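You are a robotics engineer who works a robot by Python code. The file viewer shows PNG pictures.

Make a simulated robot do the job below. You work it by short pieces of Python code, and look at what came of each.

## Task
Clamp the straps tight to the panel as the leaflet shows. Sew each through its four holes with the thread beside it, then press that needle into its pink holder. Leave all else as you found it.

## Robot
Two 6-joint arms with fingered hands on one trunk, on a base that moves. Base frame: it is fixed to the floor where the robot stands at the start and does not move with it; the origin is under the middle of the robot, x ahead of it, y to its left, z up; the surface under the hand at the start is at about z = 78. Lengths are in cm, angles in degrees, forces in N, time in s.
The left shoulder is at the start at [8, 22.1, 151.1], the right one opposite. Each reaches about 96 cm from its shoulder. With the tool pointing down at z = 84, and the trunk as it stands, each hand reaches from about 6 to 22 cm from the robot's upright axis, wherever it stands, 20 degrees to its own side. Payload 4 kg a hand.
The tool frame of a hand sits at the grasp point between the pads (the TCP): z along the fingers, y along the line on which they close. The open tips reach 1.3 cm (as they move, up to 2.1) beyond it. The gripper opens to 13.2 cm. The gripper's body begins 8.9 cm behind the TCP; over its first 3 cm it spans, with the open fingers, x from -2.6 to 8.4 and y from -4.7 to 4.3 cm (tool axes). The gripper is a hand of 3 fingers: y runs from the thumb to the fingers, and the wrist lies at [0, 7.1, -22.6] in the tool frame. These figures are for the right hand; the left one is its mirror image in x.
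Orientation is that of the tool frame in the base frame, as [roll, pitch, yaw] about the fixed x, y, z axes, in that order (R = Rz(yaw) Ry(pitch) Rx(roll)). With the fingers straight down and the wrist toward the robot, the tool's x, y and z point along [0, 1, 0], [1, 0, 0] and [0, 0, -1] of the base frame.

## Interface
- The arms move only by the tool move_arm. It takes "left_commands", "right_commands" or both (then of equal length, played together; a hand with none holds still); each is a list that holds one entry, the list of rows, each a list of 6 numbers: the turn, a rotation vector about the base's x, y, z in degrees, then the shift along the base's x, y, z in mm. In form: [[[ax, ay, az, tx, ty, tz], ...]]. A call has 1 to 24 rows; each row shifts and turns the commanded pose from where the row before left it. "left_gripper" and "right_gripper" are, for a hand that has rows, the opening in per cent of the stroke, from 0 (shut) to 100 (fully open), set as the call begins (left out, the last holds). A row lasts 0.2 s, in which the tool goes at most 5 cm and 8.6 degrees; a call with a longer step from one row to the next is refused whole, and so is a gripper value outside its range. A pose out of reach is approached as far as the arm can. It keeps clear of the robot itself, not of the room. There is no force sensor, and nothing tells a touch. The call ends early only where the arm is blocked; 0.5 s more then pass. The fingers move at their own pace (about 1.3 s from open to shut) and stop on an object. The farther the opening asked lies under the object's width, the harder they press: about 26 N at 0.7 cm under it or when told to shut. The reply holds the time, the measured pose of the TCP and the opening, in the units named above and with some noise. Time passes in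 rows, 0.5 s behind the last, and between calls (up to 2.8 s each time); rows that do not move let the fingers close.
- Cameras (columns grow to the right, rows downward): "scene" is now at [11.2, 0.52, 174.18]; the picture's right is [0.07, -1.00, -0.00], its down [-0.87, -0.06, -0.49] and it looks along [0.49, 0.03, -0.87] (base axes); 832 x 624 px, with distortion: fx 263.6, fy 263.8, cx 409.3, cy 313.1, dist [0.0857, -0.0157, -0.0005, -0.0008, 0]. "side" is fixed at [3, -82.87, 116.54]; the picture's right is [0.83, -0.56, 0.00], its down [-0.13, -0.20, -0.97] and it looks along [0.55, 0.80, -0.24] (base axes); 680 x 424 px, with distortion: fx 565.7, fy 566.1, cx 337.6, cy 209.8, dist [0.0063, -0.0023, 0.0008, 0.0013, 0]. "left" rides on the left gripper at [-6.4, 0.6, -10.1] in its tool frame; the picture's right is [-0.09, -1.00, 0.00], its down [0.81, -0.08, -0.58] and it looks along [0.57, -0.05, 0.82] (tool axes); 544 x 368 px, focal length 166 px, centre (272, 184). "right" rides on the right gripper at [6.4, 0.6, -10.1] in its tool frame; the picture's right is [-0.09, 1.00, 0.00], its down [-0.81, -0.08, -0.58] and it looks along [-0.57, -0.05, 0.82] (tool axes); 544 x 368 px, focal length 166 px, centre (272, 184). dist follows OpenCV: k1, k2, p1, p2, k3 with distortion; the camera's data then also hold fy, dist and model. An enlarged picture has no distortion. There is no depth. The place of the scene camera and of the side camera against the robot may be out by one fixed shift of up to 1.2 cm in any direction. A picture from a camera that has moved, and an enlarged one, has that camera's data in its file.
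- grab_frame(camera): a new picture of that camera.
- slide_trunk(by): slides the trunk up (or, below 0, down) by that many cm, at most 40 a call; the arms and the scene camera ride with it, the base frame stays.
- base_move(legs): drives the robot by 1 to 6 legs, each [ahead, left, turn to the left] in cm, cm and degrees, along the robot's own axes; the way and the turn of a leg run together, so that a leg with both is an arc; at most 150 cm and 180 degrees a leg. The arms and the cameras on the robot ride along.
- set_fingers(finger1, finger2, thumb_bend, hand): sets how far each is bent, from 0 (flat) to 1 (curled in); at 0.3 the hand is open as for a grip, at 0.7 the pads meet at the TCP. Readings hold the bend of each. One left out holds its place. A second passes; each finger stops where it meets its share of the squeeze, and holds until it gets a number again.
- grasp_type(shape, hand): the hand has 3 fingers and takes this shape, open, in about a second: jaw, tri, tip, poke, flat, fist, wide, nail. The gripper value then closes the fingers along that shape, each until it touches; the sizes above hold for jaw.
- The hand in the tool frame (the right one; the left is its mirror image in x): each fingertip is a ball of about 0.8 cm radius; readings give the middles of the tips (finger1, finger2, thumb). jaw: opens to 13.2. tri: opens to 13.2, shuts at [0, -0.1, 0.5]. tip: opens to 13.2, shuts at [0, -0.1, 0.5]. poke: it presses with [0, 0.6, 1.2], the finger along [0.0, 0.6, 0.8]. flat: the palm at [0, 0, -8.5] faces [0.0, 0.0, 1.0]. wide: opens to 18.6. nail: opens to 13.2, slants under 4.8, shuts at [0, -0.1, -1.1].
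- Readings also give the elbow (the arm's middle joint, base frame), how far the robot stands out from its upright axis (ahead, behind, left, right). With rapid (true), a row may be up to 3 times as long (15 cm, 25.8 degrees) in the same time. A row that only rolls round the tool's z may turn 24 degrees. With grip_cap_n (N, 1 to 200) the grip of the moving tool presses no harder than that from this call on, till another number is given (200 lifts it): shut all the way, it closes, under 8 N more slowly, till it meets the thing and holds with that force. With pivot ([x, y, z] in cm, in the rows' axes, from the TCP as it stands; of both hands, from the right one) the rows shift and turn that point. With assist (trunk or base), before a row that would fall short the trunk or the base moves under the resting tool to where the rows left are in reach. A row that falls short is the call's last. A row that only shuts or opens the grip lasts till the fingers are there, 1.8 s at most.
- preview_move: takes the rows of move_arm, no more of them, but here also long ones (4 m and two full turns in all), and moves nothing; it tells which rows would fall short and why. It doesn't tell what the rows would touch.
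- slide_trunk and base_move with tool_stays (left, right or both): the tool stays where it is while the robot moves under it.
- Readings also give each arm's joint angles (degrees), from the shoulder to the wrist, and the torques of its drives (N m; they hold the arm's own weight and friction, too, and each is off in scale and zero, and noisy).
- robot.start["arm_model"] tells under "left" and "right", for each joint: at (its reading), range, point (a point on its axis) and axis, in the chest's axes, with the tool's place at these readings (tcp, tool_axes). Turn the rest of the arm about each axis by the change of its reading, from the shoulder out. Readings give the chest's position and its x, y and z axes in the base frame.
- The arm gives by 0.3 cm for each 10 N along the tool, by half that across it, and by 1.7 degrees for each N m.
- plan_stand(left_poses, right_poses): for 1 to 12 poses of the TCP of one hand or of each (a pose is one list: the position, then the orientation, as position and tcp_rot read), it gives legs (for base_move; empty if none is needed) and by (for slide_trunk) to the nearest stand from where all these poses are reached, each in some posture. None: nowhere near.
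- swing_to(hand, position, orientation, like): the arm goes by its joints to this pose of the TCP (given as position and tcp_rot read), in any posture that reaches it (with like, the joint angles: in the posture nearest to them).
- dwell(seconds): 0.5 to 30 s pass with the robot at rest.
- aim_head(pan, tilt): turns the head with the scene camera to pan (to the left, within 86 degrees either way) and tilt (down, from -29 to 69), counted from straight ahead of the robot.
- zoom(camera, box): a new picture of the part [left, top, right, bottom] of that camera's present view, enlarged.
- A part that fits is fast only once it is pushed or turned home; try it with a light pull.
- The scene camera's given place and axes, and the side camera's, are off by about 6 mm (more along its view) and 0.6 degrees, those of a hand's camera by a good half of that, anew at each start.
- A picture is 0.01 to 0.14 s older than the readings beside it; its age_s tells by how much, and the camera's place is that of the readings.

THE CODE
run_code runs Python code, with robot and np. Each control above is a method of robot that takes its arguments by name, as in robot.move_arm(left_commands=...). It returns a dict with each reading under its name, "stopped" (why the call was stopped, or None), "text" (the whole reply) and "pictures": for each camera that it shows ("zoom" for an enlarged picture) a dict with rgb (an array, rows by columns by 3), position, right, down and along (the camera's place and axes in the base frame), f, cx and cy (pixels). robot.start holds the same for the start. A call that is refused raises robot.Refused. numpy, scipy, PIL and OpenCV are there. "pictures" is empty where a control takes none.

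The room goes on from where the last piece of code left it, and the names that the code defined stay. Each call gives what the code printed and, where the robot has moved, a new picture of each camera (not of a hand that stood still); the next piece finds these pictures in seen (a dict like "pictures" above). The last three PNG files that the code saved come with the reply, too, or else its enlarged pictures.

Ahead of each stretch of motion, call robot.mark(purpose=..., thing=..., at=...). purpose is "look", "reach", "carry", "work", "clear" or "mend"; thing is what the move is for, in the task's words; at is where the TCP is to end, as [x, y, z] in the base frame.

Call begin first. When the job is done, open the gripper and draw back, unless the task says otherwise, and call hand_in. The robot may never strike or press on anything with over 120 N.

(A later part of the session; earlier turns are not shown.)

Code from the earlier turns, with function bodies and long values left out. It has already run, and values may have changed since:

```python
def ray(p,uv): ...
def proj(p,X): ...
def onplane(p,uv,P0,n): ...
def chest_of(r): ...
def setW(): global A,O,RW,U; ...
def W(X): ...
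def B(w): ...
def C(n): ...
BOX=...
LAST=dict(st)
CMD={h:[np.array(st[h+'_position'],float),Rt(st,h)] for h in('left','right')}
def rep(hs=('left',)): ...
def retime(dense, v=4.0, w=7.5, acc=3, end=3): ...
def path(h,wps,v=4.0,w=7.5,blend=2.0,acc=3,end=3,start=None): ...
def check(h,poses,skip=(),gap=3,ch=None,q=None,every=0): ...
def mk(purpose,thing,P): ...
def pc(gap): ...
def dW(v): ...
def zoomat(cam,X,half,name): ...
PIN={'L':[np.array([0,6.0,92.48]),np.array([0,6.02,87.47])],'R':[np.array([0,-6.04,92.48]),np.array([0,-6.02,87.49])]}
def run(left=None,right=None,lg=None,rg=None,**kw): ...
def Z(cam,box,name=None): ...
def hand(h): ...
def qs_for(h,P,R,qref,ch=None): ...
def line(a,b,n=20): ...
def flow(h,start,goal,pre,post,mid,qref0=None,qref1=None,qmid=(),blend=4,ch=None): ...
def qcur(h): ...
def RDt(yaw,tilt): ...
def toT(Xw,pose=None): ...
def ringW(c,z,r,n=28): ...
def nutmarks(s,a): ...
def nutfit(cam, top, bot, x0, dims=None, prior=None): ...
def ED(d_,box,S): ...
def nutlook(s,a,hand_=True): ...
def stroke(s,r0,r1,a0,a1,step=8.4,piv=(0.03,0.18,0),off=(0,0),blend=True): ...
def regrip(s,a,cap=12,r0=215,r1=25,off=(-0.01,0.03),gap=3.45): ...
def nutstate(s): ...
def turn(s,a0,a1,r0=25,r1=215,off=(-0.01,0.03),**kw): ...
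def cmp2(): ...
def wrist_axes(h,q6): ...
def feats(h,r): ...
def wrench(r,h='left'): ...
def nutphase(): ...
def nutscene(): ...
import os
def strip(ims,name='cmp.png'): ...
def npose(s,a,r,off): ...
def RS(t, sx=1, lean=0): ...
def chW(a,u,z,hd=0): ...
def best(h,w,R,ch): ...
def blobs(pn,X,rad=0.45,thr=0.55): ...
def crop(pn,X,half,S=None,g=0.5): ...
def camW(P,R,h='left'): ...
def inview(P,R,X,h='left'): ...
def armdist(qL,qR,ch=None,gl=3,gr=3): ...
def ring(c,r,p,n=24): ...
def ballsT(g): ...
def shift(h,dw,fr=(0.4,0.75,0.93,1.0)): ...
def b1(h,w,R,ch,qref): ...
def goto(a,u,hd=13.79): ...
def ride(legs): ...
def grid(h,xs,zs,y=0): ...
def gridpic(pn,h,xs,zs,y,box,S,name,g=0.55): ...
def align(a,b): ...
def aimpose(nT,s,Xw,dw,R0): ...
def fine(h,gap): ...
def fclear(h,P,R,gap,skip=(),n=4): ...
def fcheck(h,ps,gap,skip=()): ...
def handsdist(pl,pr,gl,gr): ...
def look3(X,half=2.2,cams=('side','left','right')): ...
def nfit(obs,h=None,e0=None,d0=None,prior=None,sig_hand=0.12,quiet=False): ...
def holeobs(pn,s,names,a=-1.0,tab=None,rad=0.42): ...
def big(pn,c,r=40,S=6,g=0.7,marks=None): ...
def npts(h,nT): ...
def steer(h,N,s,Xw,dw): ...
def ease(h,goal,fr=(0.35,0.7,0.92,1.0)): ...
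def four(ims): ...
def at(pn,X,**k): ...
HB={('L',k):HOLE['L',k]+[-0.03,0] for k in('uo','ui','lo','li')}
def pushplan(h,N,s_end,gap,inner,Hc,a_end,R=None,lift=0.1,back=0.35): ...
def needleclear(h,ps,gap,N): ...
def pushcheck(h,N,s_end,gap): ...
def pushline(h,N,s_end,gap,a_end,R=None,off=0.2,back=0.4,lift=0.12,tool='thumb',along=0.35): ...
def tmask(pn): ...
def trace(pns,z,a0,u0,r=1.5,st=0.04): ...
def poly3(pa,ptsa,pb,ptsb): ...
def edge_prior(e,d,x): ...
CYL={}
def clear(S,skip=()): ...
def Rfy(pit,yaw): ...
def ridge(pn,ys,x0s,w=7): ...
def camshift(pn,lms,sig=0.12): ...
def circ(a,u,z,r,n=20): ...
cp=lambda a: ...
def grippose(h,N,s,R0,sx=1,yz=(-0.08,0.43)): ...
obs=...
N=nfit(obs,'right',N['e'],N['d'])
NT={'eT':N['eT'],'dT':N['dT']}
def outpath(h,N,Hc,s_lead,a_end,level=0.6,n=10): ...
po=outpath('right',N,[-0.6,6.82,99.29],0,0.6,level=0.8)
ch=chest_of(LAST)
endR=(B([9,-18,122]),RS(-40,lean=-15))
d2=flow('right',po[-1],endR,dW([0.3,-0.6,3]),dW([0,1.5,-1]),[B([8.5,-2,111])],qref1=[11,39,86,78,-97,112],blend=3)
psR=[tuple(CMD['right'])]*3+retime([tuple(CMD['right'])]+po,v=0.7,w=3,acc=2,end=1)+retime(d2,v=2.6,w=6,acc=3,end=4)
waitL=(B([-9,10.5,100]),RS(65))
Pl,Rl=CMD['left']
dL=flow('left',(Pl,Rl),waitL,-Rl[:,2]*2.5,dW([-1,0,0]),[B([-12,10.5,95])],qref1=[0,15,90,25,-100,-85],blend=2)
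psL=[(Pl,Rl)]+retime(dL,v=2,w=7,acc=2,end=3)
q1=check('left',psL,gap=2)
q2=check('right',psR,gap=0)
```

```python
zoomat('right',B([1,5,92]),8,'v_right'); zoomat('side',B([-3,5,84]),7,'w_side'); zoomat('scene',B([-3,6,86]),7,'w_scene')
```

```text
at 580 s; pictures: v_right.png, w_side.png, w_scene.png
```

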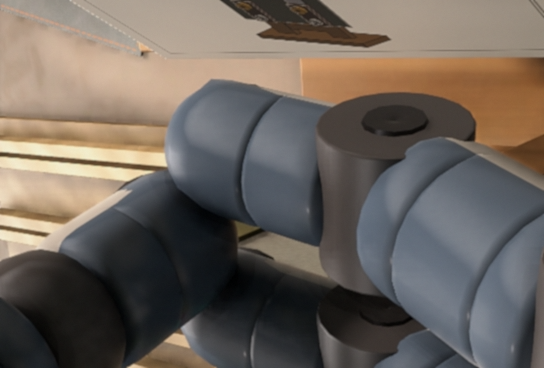

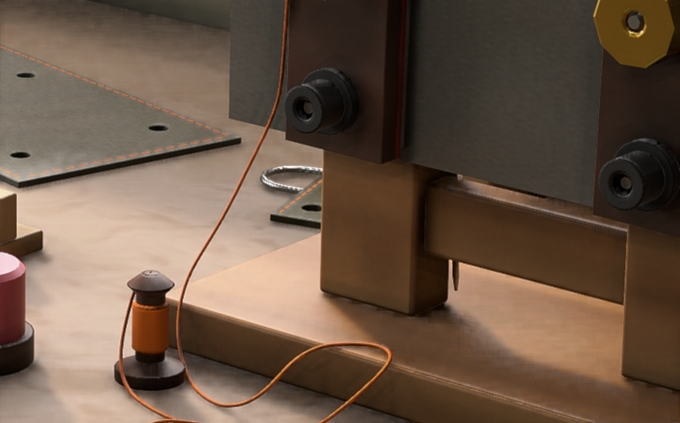

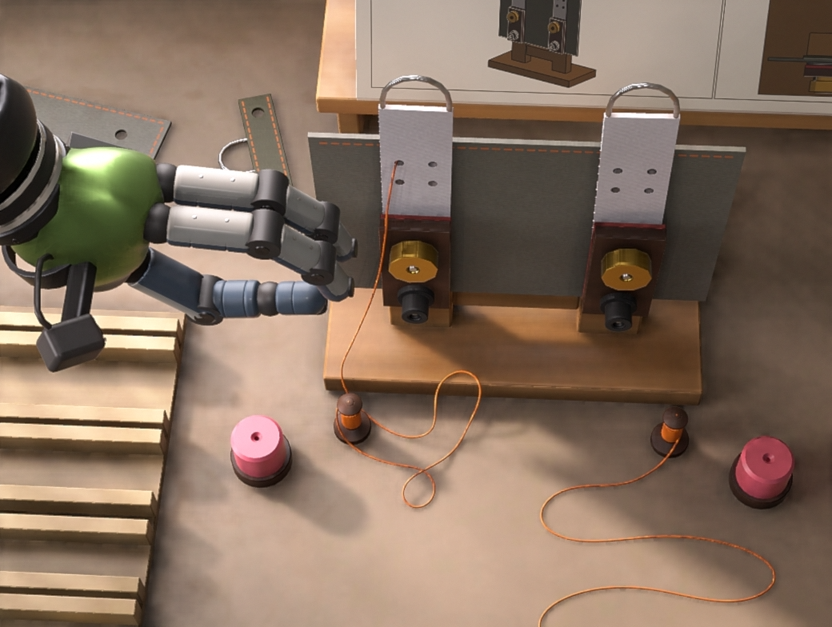

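```python
zoomat('side',B([-7,8.5,80]),3,'w_side2'); zoomat('left',B([-7,8,79.5]),5,'w_left2'); zoomat('scene',B([-8,8,79.5]),3,'w_scene2')
```

```text
at 584 s; pictures: w_side2.png, w_left2.png, w_scene2.png
```

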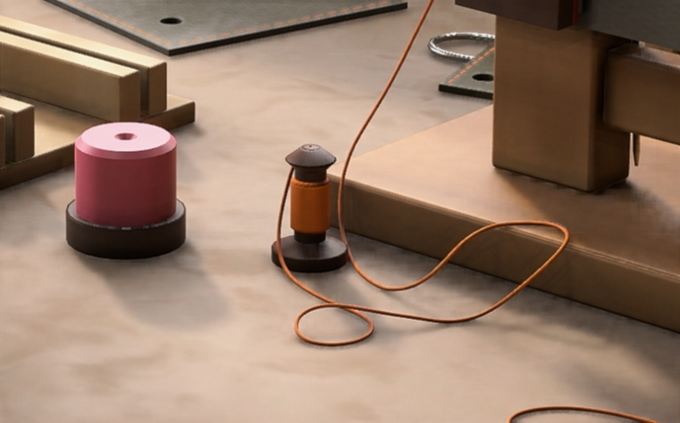

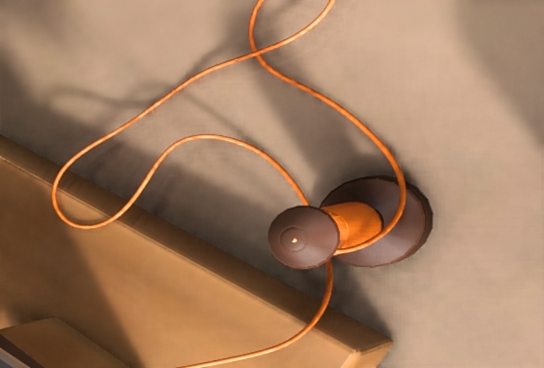

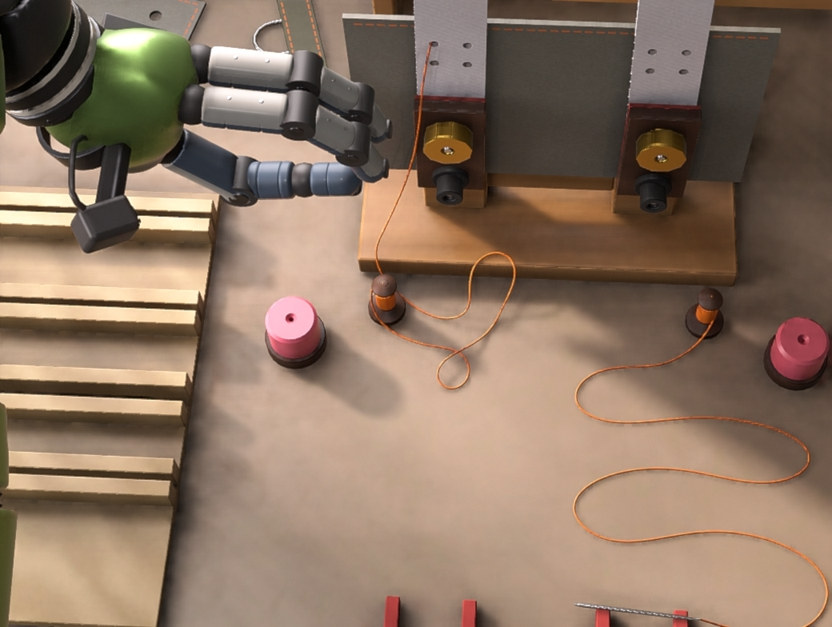

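```python
zoomat('side',B([-3,8.5,90]),5.5,'w_side'); zoomat('left',B([-3,8.5,90]),6,'w_left'); zoomat('scene',B([-3,8.5,90]),3,'w_scene')
```

```text
at 587 s; pictures: w_side.png, w_left.png, w_scene.png
```

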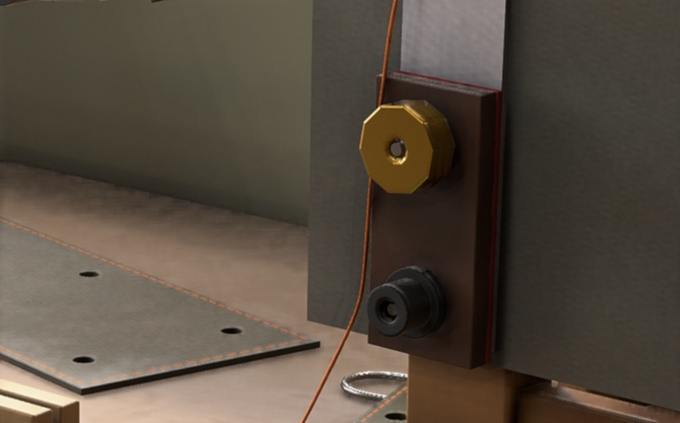

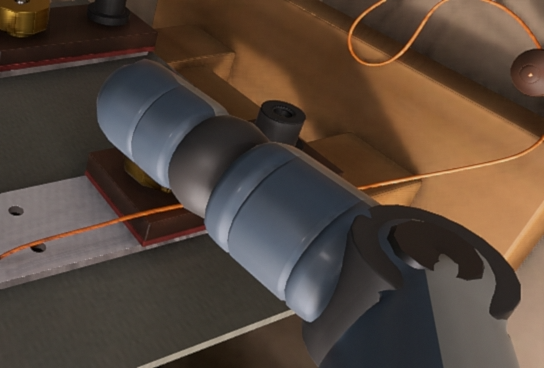

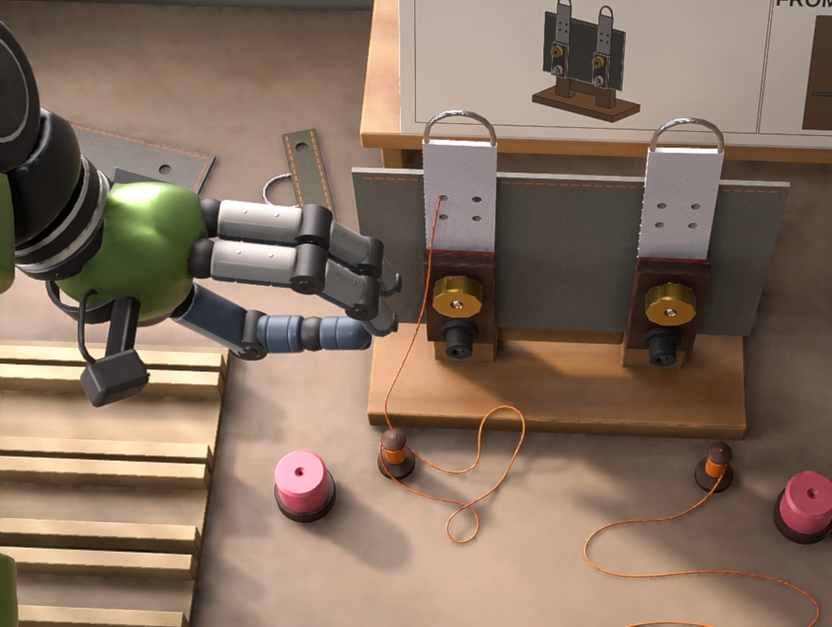

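```python
ps_=ridge('w_side',[20,60,200,240,280,310,340,370,400],[391,386,370,367,363,357,345,329,315],4)
psc=ridge('w_scene',[205,225,245,265,285,305,325,345,365,385,405,420],[439,434,431,428,425,422,418,411,401,392,387,387],4)
TH=poly3('w_side',ps_,'w_scene',psc)
for zc in (89.5,88,86.5,85.5,84.8):
  for pit,yaw in ((8,0),(8,15),(20,0),(20,-10)):
    a_=np.interp(zc,TH[::-1,2],TH[::-1,0]); u_=np.interp(zc,TH[::-1,2],TH[::-1,1])
    Rt_=Rfy(pit,yaw); Pt=B([a_,u_,zc])-Rt_@[0,-0.1,0.38]
    print(zc,pit,yaw,fclear('left',Pt,Rt_,1.6,n=2),fclear('left',Pt,Rt_,-0.5,n=2),best('left',W(Pt),Rt_,chest_of(LAST))[:1])
```

```text
(391.64381061134435, 20) [-2.08  7.38 96.03] 0.01
(385.88559960239854, 60) [-2.21  7.47 94.8 ] 0.0
(369.34521137121556, 200) [-2.29  7.93 90.33] 0.01
(366.1625574377804, 240) [-2.16  8.12 88.99] 0.01
(362.7130231276798, 280) [-1.98  8.36 87.62] 0.01
(356.4208010452074, 310) [-1.99  8.58 86.61] 0.0
(343.7442230879802, 340) [-2.23  8.87 85.62] 0.01
(328.99730830534503, 370) [-2.53  9.2  84.64] 0.0
(314.0285910641708, 400) [-2.82  9.54 83.64] 0.0
89.5 8 0 [(-0.8, 'redL', 'thumb'), (-0.0, 'flL', 'thumb')] [(-0.8, 'redL', 'thumb'), (0.1, 'pan', 'fing')] [(48, [-14, -8, 78, 116, -29, -27])]
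89.5 8 15 [(-0.3, 'redL', 'thumb'), (-0.2, 'pan', 'fing')] [(-0.6, 'redL', 'thumb'), (-0.0, 'pan', 'fing')] [(61, [-3, -5, 75, 98, -53, -16])]
89.5 20 0 [(-0.8, 'redL', 'thumb'), (-0.1, 'pan', 'fing')] [(-0.8, 'redL', 'thumb'), (-0.1, 'pan', 'fing')] [(57, [-14, -9, 87, 80, -27, 16])]
89.5 20 -10 [(-0.9, 'redL', 'thumb'), (-0.1, 'sL', 'thumb')] [(-0.9, 'redL', 'thumb'), (0.0, 'nutL', 'thumb')] [(57, [-21, -9, 87, 72, -11, 29])]
88 8 0 [(-0.9, 'capL', 'thumb'), (-0.9, 'flL', 'thumb')] [(-0.9, 'redL', 'thumb'), (-0.8, 'capL', 'thumb')] [(45, [-14, -7, 74, 119, -31, -31])]
88 8 15 [(-0.9, 'capL', 'thumb'), (-0.9, 'flL', 'thumb')] [(-0.8, 'redL', 'thumb'), (-0.5, 'flL', 'thumb')] [(61, [-2, -4, 71, 100, -54, -19])]
88 20 0 [(-0.9, 'capL', 'thumb'), (-0.9, 'flL', 'thumb')] [(-0.9, 'redL', 'thumb'), (-0.7, 'flL', 'thumb')] [(58, [-13, -8, 84, 85, -28, 11])]
88 20 -10 [(-0.9, 'capL', 'thumb'), (-0.9, 'flL', 'thumb')] [(-0.9, 'flL', 'thumb'), (-0.9, 'redL', 'thumb')] [(58, [-21, -8, 83, 85, -11, 15])]
86.5 8 0 [(-0.9, 'capL', 'thumb'), (-0.9, 'flL', 'thumb')] [(-0.8, 'redL', 'thumb'), (-0.6, 'capL', 'thumb')] [(41, [-13, -5, 69, 123, -33, -35])]
86.5 8 15 [(-0.8, 'flL', 'thumb'), (-0.7, 'capL', 'thumb')] [(-0.8, 'redL', 'thumb'), (-0.2, 'capL', 'thumb')] [(60, [-2, -3, 66, 102, -55, -23])]
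86.5 20 0 [(-0.9, 'capL', 'thumb'), (-0.9, 'flL', 'thumb')] [(-0.8, 'capL', 'thumb'), (-0.8, 'redL', 'thumb')] [(59, [-13, -7, 80, 90, -28, 5])]
86.5 20 -10 [(-0.9, 'capL', 'thumb'), (-0.9, 'flL', 'thumb')] [(-0.9, 'capL', 'thumb'), (-0.9, 'flL', 'thumb')] [(59, [-20, -7, 80, 99, -11, 1])]
85.5 8 0 [(-0.6, 'redL', 'thumb'), (-0.1, 'flL', 'thumb')] [(-0.4, 'redL', 'thumb'), (0.2, 'pan', 'fing')] [(39, [-13, -5, 67, 125, -34, -38])]
85.5 8 15 [(-0.3, 'redL', 'thumb'), (-0.0, 'pan', 'fing')] [(-0.4, 'redL', 'thumb'), (0.0, 'pan', 'fing')] [(59, [-1, -2, 64, 103, -56, -25])]
85.5 20 0 [(-0.6, 'redL', 'thumb'), (-0.3, 'capL', 'thumb')] [(-0.4, 'redL', 'thumb'), (-0.1, 'capL', 'thumb')] [(59, [-12, -7, 78, 93, -29, 1])]
85.5 20 -10 [(-0.7, 'redL', 'thumb'), (-0.5, 'capL', 'thumb')] [(-0.5, 'redL', 'thumb'), (-0.4, 'capL', 'thumb')] [(57, [-20, -7, 78, 107, -12, -7])]
84.8 8 0 [(0.1, 'redL', 'thumb'), (0.7, 'flL', 'thumb')] [(0.3, 'redL', 'thumb'), (0.4, 'pan', 'fing')] [(38, [-12, -5, 65, 126, -35, -40])]
84.8 8 15 [(0.3, 'pan', 'fing'), (0.3, 'redL', 'thumb')] [(0.2, 'pan', 'fing'), (0.3, 'redL', 'thumb')] [(59, [-1, -1, 62, 104, -56, -27])]
84.8 20 0 [(0.1, 'redL', 'thumb'), (0.4, 'capL', 'thumb')] [(0.1, 'pan', 'fing'), (0.2, 'redL', 'thumb')] [(59, [-12, -7, 77, 95, -29, -2])]
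84.8 20 -10 [(-0.0, 'redL', 'thumb'), (0.2, 'capL', 'thumb')] [(0.1, 'redL', 'thumb'), (0.3, 'capL', 'thumb')] [(52, [-19, -7, 76, 112, -13, -12])]
at 587 s; pictures: none, as the robot has not moved
```

```python
CYL.update({}); BOX['standbase']=((-4.5,6.8),(-12.3,12.3),(78,79.6))
def threadpose(zc,R0):
    f=lambda z:B([np.interp(z,TH[::-1,2],TH[::-1,0]),np.interp(z,TH[::-1,2],TH[::-1,1]),z]); d=f(max(zc-1,TH[:,2].min()))-f(zc+1); d/=np.linalg.norm(d)
    R=align(R0[:,0],d)@R0; return f(zc)-R@[0,-0.1,0.38],R
for zc in (84.2,83.8):
  for yaw in (0,15,25):
    Pt,Rt_=threadpose(zc,Rfy(15,yaw)); print(zc,yaw,fclear('left',Pt,Rt_,1.6,n=3),fclear('left',Pt,Rt_,-0.5,n=2),best('left',W(Pt),Rt_,chest_of(LAST))[:1])
Pt,Rt_=threadpose(83.8,Rfy(15,15)); Ppre=Pt-Rt_[:,2]*2.2
dL=flow('left',tuple(CMD['left']),(Ppre,Rt_),dW([-0.5,0,0]),-Rt_[:,2]*1.5,[B([-10,10.5,92])],qref1=[-1,-6,75,95,-59,-15],blend=2); psL=retime(dL,v=3.5,w=8.4,acc=2,end=3)
q1=check('left',psL,gap=1.6); fcheck('left',psL,1.6)
gR=(B([2.9,6.7,99.2])-RS(-15,lean=8)@[0,0,0.45+3.0],RS(-15,lean=8))
dR=flow('right',tuple(CMD['right']),gR,dW([0,1,-0.5]),dW([0.8,-1,4]),[B([6,0,113])],qref1=[-15,35,64,53,-83,106]); psR=retime(dR,v=3,w=5,acc=2,end=4)
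q2=check('right',psR,gap=2.9); fcheck('right',psR,2.9)
```

```text
84.2 0 [(0.5, 'pan', 'fing'), (1.2, 'redL', 'thumb'), (1.7, 'postL', 'thumb')] [(0.4, 'pan', 'fing'), (0.8, 'redL', 'fing')] [(59, [-12, -7, 77, 76, -28, 0])]
84.2 15 [(0.1, 'pan', 'fing'), (1.3, 'redL', 'thumb'), (1.8, 'sL', 'fing')] [(0.4, 'pan', 'fing'), (0.7, 'redL', 'fing')] [(61, [-2, -5, 76, 73, -52, -1])]
84.2 25 [(-0.1, 'pan', 'fing'), (1.3, 'redL', 'thumb'), (1.7, 'sL', 'fing')] [(0.4, 'pan', 'fing'), (0.7, 'redL', 'fing')] [(49, [3, -1, 73, 72, -66, -2])]
83.8 0 [(0.7, 'pan', 'fing'), (1.6, 'redL', 'thumb'), (1.8, 'postL', 'thumb')] [(0.7, 'pan', 'fing'), (1.0, 'redL', 'fing')] [(59, [-12, -7, 76, 77, -28, -2])]
83.8 15 [(0.4, 'pan', 'fing'), (1.7, 'redL', 'thumb'), (1.8, 'spoolL', 'thumb')] [(0.7, 'pan', 'fing'), (1.0, 'redL', 'fing')] [(62, [-2, -4, 75, 74, -52, -2])]
83.8 25 [(0.3, 'pan', 'fing'), (1.7, 'redL', 'thumb'), (1.7, 'spoolL', 'thumb')] [(0.7, 'pan', 'fing'), (0.9, 'redL', 'fing')] [(49, [3, -1, 72, 72, -66, -3])]
left 17 rows; ikerr 0.0 joint margin (np.float64(8.0), 0, array([   8.,    9.,   97.,   28., -107.,  -87.])) max step 8 end q [ -1.  -8.  80.  73. -53.  -1.] 
   clear [(1.8, 'spoolL', 'tip', 16), (2.4, 'pan', 'tip', 16), (2.7, 'holdL', 'tip', 15), (2.7, 'redL', 'tip', 16)]
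  fine left [(1.8, 'spoolL', 'thumb', 16), (2.1, 'pan', 'fing', 16), (2.6, 'holdL', 'hub', 15), (2.7, 'capL', 'thumb', 16), (2.7, 'redL', 'thumb', 16)]
right 13 rows; ikerr 0.0 joint margin (np.float64(18.0), 0, array([ 14.,  40.,  81.,  83., -97., 109.])) max step 4 end q [-14.  41.  59.  55. -90. 112.] 
   clear [(1.8, 'gL', 'tip', 12), (1.8, 'pan', 'tip', 12), (1.9, 'sL', 'tip', 12), (4.5, 'sR', 'finger', 9)]
  fine right [(1.7, 'gL', 'fing', 12), (1.8, 'pan', 'fing', 12), (1.9, 'sL', 'fing', 12), (3.7, 'sR', 'hub', 10), (4.4, 'leaflet', 'cam', 12)]
at 587 s; pictures: none, as the robot has not moved
```

```python
mk('mend','left thread',Pt)
run(left=psL,right=psR,lg=pc(1.6),rg=pc(2.9)); rep(('left','right'))
zoomat('side',B([-2.8,9.4,84]),3.5,'w_side'); Z('left',[212,100,342,220],'w_left'); Z('right',[222,60,372,218],'v_right')
```

```text
left t 591.0 W [-4.99 10.   84.58] meas-cmd [ 0.1  -0.18 -0.14] [-0.2 -0.   0. ] gap 1.51 q [ -1.  -8.  81.  73. -53.  -1.]
right t 591.0 W [  3.56   5.81 102.58] meas-cmd [ 0.18 -0.    0.08] [ 0.3 -0.   0.3] gap 2.93 q [-14.  40.  61.  55. -91. 112.]
at 592 s; pictures: scene, right, left, side, w_side.png, w_left.png, v_right.png
```

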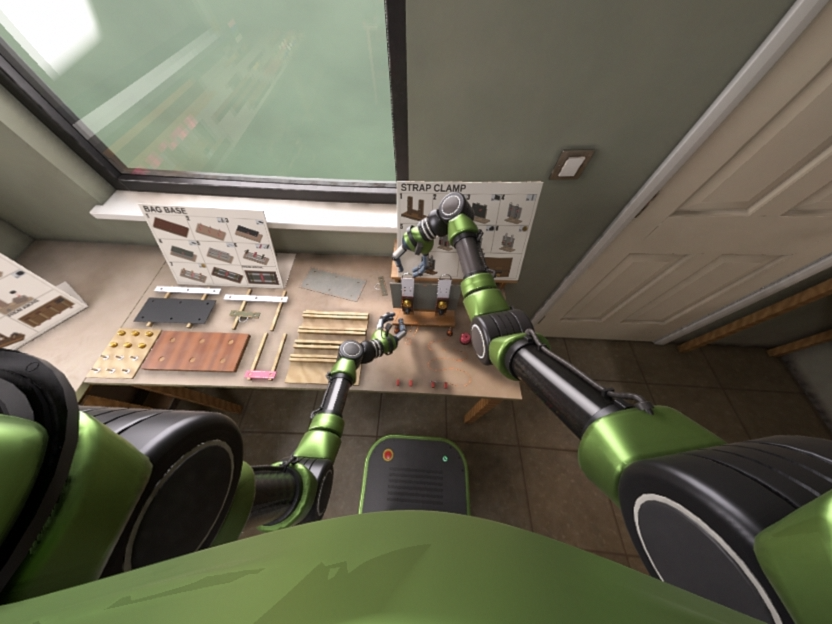

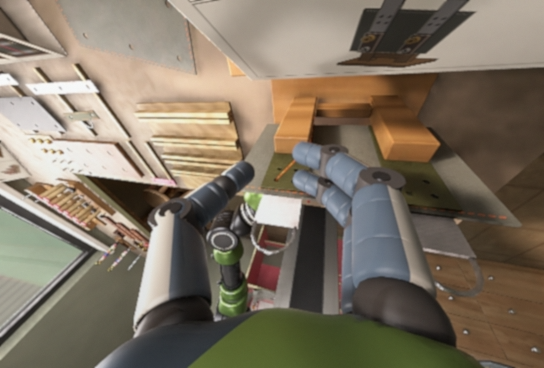

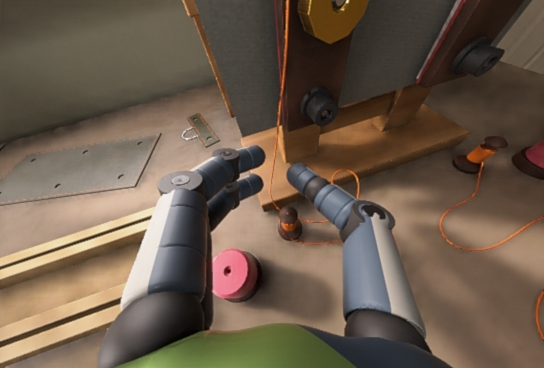

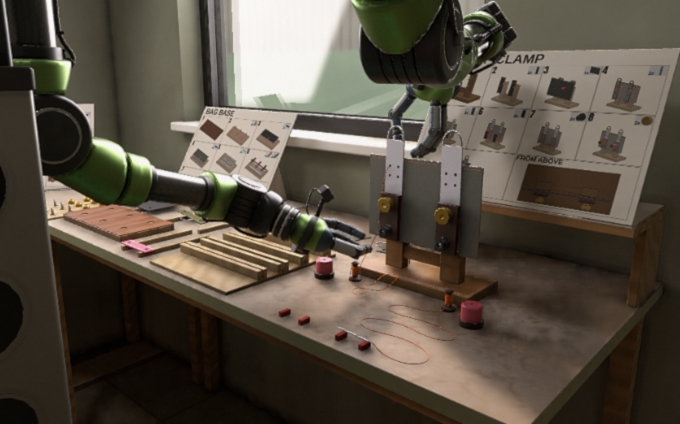

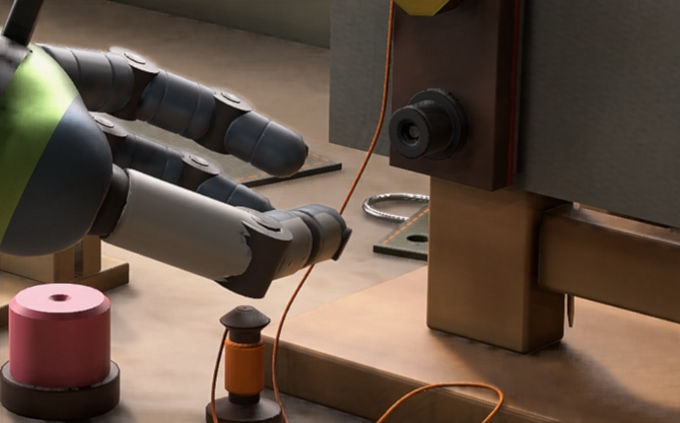

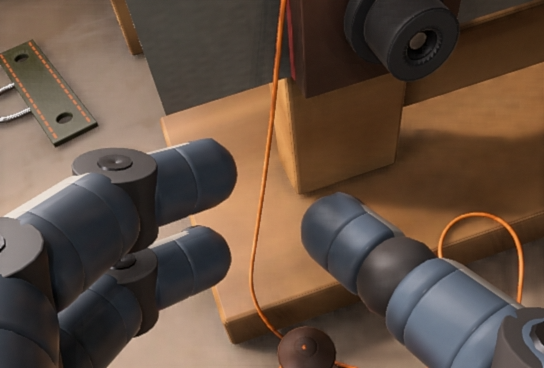

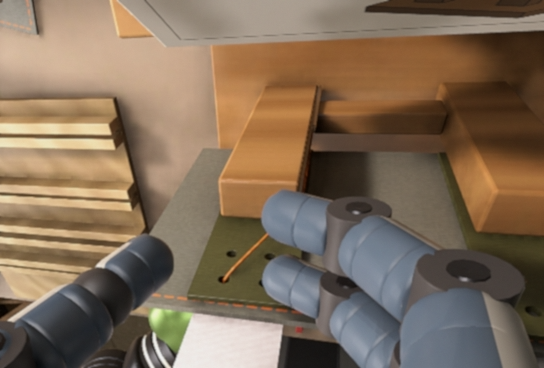

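```python
zoomat('side',B([-2.8,9.4,84]),3.5,'w_side'); Z('left',[212,100,342,220],'w_left')
camshift('w_left',[([-3.55,*PIN['L'][1][1:]],(418.5,41.5)),([-6.6,10.05,81.67],(305.5,348))],sig=0.1)
ps_=ridge('w_side',[130,160,190,280,310,340],[379,367,351,302,286,277],5); pl_=ridge('w_left',[20,60,100,140,180,220,250,280,305],[280,277,274,269,264,258,254,252,256],5)
TH=poly3('w_side',ps_,'w_left',pl_)
Pm,Rm=hand('left'); dc=CMD['left'][0]-Pm; R=CMD['left'][1]
TT=np.array([Rm.T@(B(w)-Pm) for w in TH]); print(TT)
y0,z0=np.interp(0,TT[:,0],TT[:,1]),np.interp(0,TT[:,0],TT[:,2]); print(y0,z0)
Pt=CMD['left'][0]+R@[0,y0+0.1,z0-0.4]; print(W(Pt),fclear('left',Pt-dc,R,1.6))
os.remove('w_side.png'); os.remove('w_left.png')
```

```text
shift [ 0.14  0.02 -0.08] res [ 1.5  1.  -2.1 -1.5]
(378.45017687866596, 130) [-1.87  8.66 86.63] 0.0
(366.1194785136012, 160) [-2.09  8.95 85.64] 0.0
(351.41544726561955, 190) [-2.39  9.28 84.65] 0.01
(302.86394350876316, 280) [-3.35 10.41 81.65] 0.0
(286.0860231908255, 310) [-3.82 10.7  80.7 ] 0.01
(276.6093552090011, 340) [-4.07 10.86 79.71] 0.23
[[-3.2   0.09  2.35]
 [-2.15  0.07  2.42]
 [-1.06  0.06  2.42]
 [ 2.28  0.13  2.33]
 [ 3.37  0.04  2.17]
 [ 4.38 -0.1   2.24]]
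0.08601507766198092 2.3919861522150603
[-3.22  9.89 84.07] [(0.5, 'pan', 'fing'), (1.6, 'spoolL', 'thumb'), (1.7, 'redL', 'thumb'), (2.1, 'postL', 'thumb')]
at 597 s; pictures: 1178_zoom.png, 1179_zoom.png
```

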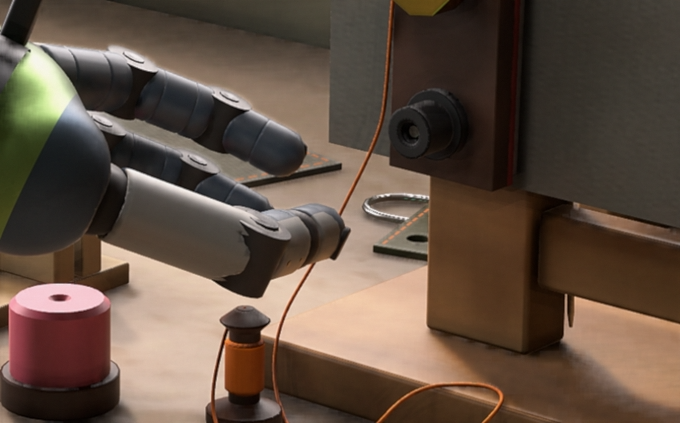

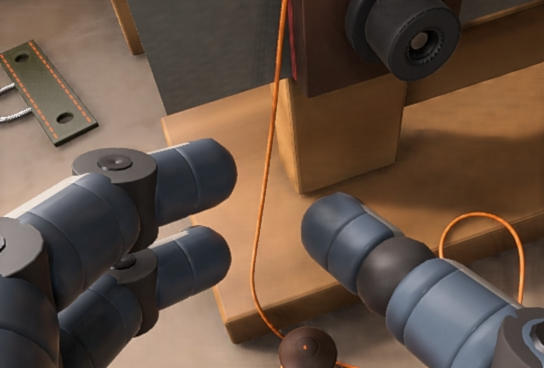

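```python
run(left=ease('left',(Pt,R))); run(left=[(Pt,R)],lg=0,grip_cap_n=10); rep(); print(LAST['left_fingertips'])
Z('left',[212,100,342,220],'w_left0')
H0=np.array([-1,6.8,99.1])
def pol(r,ang,u): 
    rr=np.sqrt(r*r-(u-H0[1])**2); return np.array([H0[0]-rr*np.sin(np.radians(ang)),u,H0[2]-rr*np.cos(np.radians(ang))])
def tp(r,ang,u,pit,yaw=15):
    Rr=Rfy(pit,yaw); return B(pol(r,ang,u))-Rr@[0,-0.1,0.4]+dc,Rr
wps=[tp(15.9,25,8.6,22),tp(17.5,45,7,35),tp(26,62,7,48)]
ps=path('left',wps,v=2.2,w=6,blend=3,acc=2,end=3); check('left',ps,gap=0); fcheck('left',ps,0)
check('left',[tp(31.5,65,7,50)],gap=0,q=qs_for('left',*ps[-1],qcur('left')))
mk('mend','left needle',ps[-1][0])
run(left=ps); rep()
Z('right',[222,60,372,218],'v_right'); Z('side',[250,130,500,330],'w_side')
```

```text
left t 602.0 W [-3.2   9.84 83.99] meas-cmd [ 0.02 -0.05 -0.08] [-0.1 -0.  -0.1] gap 0.01 q [ -2.  -5.  76.  74. -52.  -2.]
[[-1.13, 0.38, 0.57], [1.16, 0.53, 0.61], [0.0, -0.5, 0.49]]
left 12 rows; ikerr 0.0 joint margin (np.float64(32.1), 11, array([-16., -32., 115.,  52., -54.,  54.])) max step 10 end q [-16. -32. 115.  52. -54.  54.] 
   clear [(1.1, 'spoolL', 'tip', 1), (1.5, 'redL', 'tip', 0), (1.6, 'pan', 'tip', 0), (2.3, 'holdL', 'tip', 1)]
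  fine left [(1.1, 'spoolL', 'fing', 1), (1.4, 'pan', 'fing', 0), (1.5, 'redL', 'fing', 0), (2.0, 'holdL', 'hub', 1), (2.1, 'sL', 'fing', 0)]
left 1 rows; ikerr 0.0 joint margin (np.float64(27.2), 0, array([-23., -39., 117.,  51., -47.,  57.])) max step 7 end q [-23. -39. 117.  51. -47.  57.] 
   clear [(6.4, 'table', 'tip', 0), (14.9, 'rack', 'tip', 0), (18.5, 'holdL', 'tip', 0)]
left t 605.3 W [-24.4    7.27  87.5 ] meas-cmd [-0.02  0.04  0.09] [-0.   0.  -0.1] gap 0.01 q [-16. -33. 115.  52. -54.  54.]
at 606 s; pictures: scene, left, side, w_left0.png, v_right.png, w_side.png
```

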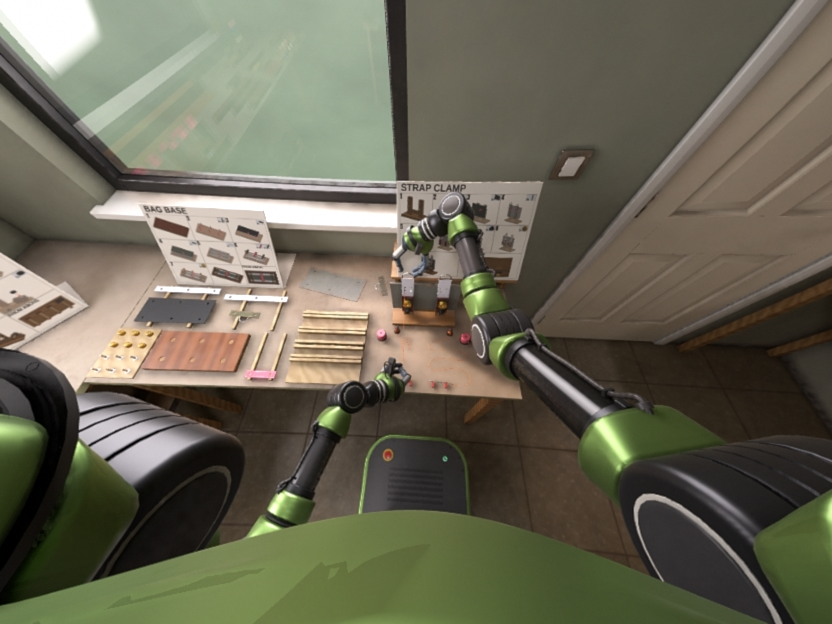

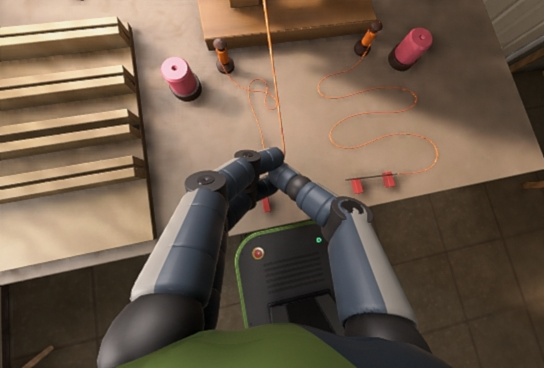

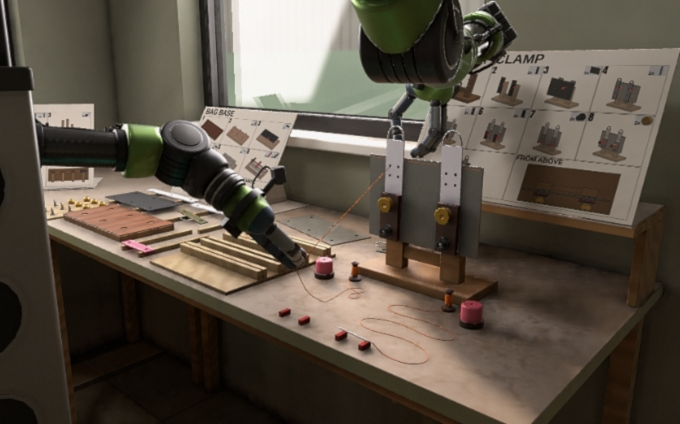

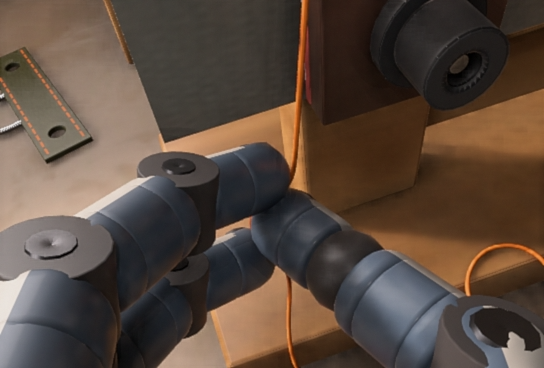

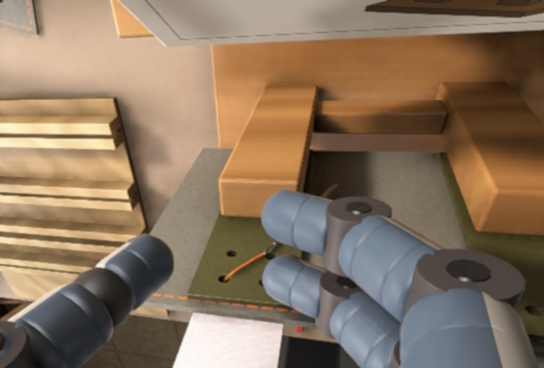

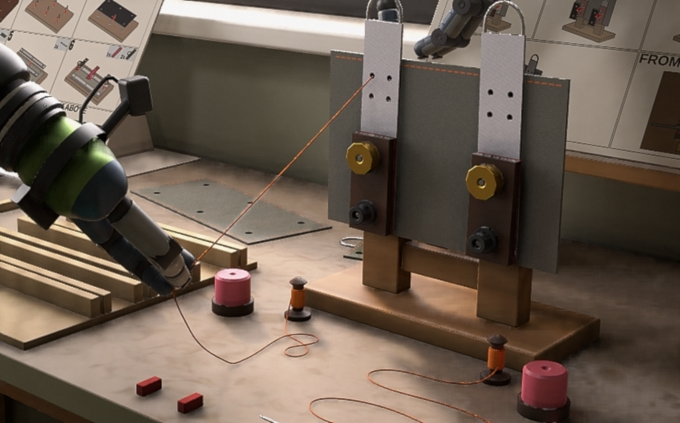

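```python
p=C('v_right'); print('eye est',W(onplane(p,(268,251),B([0.0,0,0]),A)))
ps=path('left',[tp(30.4,64,7,50)],v=0.8,w=6,acc=2,end=3)
mk('mend','left needle',ps[-1][0])
run(left=ps); rep()
Z('right',[222,112,332,218],'v_right'); look3([-1.5,6.8,99.3],cams=('side',))
```

```text
eye est [-0.    5.02 97.42]
left t 608.0 W [-28.66   7.12  86.38] meas-cmd [ 0.08 -0.1   0.08] [ 0.2  0.  -0.1] gap 0.01 q [-22. -38. 117.  51. -48.  57.]
at 608 s; pictures: scene, left, side, v_right.png, v_side.png
```

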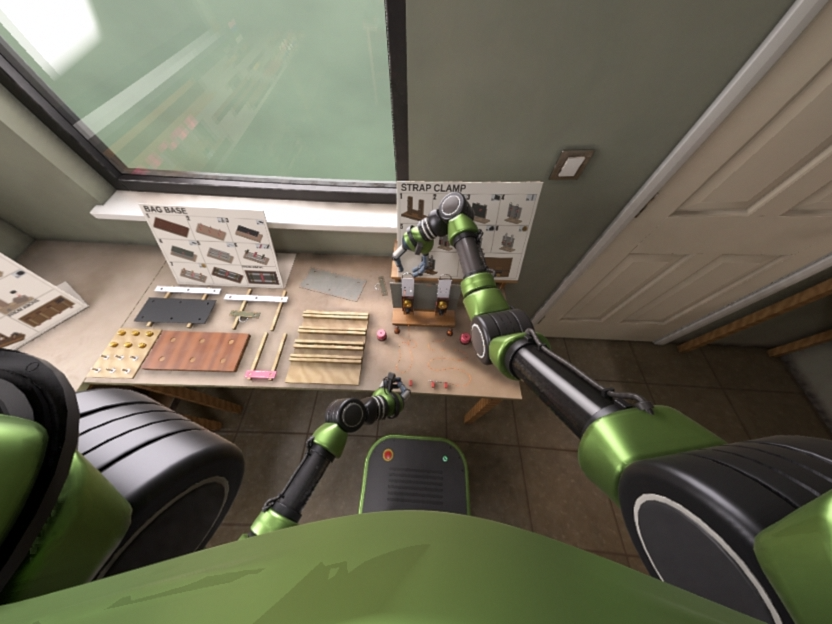

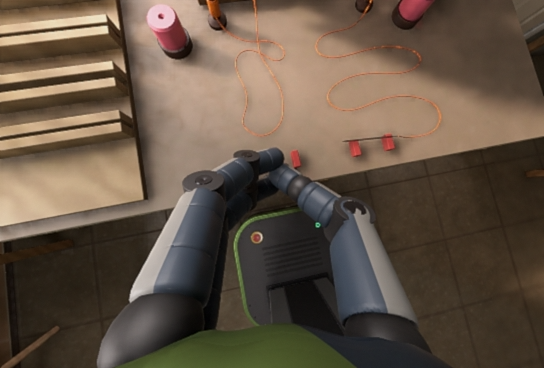

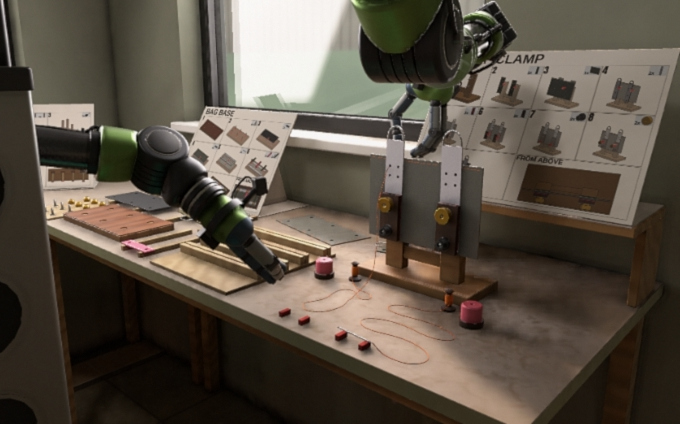

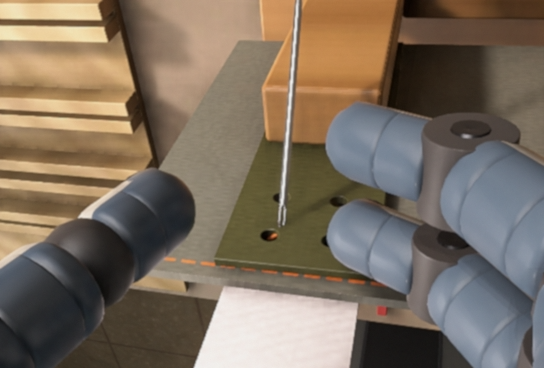

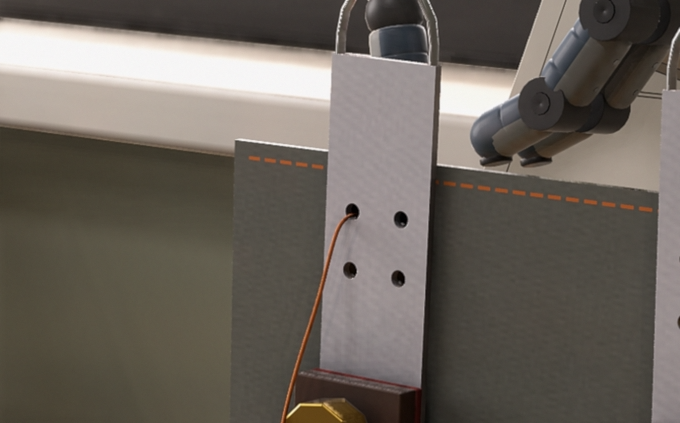

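```python
import time, inspect
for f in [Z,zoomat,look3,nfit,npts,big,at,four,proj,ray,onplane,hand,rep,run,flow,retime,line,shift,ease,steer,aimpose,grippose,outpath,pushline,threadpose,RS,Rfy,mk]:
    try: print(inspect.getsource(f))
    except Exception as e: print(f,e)
```

```text
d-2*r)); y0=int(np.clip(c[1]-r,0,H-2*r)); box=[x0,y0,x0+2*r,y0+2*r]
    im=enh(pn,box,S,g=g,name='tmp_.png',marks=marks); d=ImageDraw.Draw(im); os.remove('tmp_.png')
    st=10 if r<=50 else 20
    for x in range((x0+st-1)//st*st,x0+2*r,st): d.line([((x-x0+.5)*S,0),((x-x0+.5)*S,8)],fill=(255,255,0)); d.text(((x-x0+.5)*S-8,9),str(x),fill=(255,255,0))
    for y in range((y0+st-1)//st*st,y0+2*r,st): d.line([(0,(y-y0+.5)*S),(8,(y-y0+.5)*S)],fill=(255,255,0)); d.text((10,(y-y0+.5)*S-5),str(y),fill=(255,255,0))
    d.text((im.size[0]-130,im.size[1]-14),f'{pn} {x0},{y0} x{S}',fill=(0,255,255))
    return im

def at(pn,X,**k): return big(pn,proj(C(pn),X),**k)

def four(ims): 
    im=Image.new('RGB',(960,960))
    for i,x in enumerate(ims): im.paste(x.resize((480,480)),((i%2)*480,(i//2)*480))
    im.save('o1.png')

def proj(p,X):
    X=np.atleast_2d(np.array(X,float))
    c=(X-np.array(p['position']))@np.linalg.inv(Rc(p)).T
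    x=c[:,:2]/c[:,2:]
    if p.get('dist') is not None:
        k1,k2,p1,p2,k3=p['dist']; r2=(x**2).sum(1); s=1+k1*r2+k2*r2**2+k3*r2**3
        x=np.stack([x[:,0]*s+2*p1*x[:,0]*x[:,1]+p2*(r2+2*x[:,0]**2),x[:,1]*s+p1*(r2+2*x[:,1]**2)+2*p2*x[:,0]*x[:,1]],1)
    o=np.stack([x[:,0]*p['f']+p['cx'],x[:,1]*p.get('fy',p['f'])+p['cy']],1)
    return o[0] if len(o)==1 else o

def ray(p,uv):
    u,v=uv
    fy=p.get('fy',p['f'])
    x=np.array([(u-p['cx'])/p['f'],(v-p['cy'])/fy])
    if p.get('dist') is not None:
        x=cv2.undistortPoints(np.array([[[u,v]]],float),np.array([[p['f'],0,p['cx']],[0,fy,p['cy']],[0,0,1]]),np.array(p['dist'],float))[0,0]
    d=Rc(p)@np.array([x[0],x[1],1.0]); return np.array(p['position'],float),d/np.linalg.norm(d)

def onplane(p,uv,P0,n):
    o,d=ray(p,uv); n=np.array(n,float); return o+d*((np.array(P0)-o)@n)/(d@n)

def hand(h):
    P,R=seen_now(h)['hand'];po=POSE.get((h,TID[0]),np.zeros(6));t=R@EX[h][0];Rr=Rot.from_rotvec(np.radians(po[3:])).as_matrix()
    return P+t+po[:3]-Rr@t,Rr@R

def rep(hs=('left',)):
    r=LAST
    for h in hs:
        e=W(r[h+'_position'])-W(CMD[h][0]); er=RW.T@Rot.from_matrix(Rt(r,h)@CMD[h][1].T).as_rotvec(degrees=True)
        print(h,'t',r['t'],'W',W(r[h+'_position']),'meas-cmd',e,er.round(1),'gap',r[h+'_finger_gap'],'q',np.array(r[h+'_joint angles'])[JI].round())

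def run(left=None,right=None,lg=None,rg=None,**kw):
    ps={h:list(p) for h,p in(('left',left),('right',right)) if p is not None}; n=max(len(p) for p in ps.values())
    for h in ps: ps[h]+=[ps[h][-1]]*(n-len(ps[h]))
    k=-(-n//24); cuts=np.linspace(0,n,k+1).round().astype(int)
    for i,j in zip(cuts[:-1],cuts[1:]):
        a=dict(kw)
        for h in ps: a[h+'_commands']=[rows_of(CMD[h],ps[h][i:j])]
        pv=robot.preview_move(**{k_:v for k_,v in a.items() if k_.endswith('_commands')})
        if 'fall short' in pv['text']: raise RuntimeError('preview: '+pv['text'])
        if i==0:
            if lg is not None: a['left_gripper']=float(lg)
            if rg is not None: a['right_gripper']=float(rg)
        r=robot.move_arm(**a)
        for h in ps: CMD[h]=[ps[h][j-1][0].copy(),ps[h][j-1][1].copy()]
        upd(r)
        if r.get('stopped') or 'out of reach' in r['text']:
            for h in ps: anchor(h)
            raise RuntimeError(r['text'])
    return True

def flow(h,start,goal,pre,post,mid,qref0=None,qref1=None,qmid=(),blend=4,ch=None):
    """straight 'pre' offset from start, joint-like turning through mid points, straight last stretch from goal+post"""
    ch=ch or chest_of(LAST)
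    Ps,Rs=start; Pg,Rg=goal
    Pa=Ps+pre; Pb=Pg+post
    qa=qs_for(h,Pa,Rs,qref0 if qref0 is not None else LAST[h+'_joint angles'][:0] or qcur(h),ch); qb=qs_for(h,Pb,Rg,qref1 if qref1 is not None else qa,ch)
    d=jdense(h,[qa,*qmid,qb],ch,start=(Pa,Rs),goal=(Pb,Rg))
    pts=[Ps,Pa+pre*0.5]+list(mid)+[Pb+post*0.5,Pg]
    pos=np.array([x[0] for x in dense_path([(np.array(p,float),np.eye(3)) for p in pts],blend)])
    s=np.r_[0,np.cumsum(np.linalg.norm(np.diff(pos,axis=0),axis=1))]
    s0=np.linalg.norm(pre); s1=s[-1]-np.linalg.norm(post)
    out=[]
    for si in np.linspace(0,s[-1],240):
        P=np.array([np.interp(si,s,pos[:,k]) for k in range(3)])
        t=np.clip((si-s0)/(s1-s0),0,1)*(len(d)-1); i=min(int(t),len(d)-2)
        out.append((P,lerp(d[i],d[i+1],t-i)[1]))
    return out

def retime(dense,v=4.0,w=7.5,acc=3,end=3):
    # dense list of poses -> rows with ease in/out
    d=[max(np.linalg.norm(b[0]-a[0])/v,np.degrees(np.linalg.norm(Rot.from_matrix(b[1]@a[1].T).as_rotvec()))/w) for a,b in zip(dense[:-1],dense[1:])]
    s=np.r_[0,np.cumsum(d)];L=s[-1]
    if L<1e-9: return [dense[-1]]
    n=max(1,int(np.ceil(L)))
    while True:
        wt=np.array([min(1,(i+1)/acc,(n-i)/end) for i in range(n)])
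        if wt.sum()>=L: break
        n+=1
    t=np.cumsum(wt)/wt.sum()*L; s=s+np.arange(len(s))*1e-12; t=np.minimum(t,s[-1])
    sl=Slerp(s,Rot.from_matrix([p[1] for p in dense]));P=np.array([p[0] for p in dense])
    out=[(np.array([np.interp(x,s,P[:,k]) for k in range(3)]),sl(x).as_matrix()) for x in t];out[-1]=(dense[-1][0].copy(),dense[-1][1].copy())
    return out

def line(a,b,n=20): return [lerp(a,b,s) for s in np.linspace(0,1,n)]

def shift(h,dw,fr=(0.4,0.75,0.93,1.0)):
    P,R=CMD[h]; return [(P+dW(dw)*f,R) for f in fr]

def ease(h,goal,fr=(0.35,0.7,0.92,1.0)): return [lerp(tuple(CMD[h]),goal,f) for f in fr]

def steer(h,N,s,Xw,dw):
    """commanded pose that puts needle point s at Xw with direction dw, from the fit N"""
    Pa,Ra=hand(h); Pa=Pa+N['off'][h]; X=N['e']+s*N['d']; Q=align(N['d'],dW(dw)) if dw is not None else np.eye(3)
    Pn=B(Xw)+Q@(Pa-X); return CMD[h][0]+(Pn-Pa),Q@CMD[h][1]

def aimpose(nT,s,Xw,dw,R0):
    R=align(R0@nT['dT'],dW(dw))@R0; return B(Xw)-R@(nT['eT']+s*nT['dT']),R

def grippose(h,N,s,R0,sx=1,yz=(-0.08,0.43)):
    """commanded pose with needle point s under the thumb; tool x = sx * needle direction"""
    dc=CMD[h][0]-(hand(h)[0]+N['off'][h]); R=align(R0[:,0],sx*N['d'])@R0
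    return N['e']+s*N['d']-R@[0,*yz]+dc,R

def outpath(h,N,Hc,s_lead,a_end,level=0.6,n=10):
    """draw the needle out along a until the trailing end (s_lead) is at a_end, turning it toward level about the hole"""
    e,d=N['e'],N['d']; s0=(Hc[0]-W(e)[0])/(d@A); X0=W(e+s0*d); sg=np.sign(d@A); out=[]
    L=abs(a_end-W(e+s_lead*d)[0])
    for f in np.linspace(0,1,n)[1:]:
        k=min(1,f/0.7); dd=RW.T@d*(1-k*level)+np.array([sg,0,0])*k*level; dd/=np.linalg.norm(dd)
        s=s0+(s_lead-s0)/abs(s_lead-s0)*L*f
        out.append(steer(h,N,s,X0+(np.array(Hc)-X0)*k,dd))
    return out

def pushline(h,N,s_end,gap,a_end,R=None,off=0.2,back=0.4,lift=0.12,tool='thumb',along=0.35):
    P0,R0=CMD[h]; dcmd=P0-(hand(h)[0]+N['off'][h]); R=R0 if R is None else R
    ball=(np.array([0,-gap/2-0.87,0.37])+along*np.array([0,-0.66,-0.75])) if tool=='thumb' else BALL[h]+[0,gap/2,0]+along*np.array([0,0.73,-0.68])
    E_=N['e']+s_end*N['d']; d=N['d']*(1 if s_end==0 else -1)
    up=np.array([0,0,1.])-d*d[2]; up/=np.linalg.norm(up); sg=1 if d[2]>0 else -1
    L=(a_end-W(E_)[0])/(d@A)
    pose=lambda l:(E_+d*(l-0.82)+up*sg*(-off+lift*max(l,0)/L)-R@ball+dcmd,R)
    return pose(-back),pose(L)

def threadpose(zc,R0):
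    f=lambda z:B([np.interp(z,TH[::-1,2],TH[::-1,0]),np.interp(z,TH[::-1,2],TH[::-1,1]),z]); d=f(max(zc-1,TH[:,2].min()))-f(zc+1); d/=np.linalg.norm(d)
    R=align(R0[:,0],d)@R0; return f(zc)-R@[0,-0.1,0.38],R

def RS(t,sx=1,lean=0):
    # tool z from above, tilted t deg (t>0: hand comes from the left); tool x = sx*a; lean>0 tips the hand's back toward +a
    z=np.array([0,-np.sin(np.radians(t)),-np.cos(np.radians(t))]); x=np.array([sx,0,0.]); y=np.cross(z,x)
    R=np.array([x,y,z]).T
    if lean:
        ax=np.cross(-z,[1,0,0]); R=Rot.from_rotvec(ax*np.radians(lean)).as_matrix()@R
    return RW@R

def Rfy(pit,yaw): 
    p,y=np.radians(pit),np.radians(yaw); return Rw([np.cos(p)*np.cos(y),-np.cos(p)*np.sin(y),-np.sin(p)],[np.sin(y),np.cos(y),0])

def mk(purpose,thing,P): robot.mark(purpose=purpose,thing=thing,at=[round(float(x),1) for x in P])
at 608 s; pictures: none, as the robot has not moved
```

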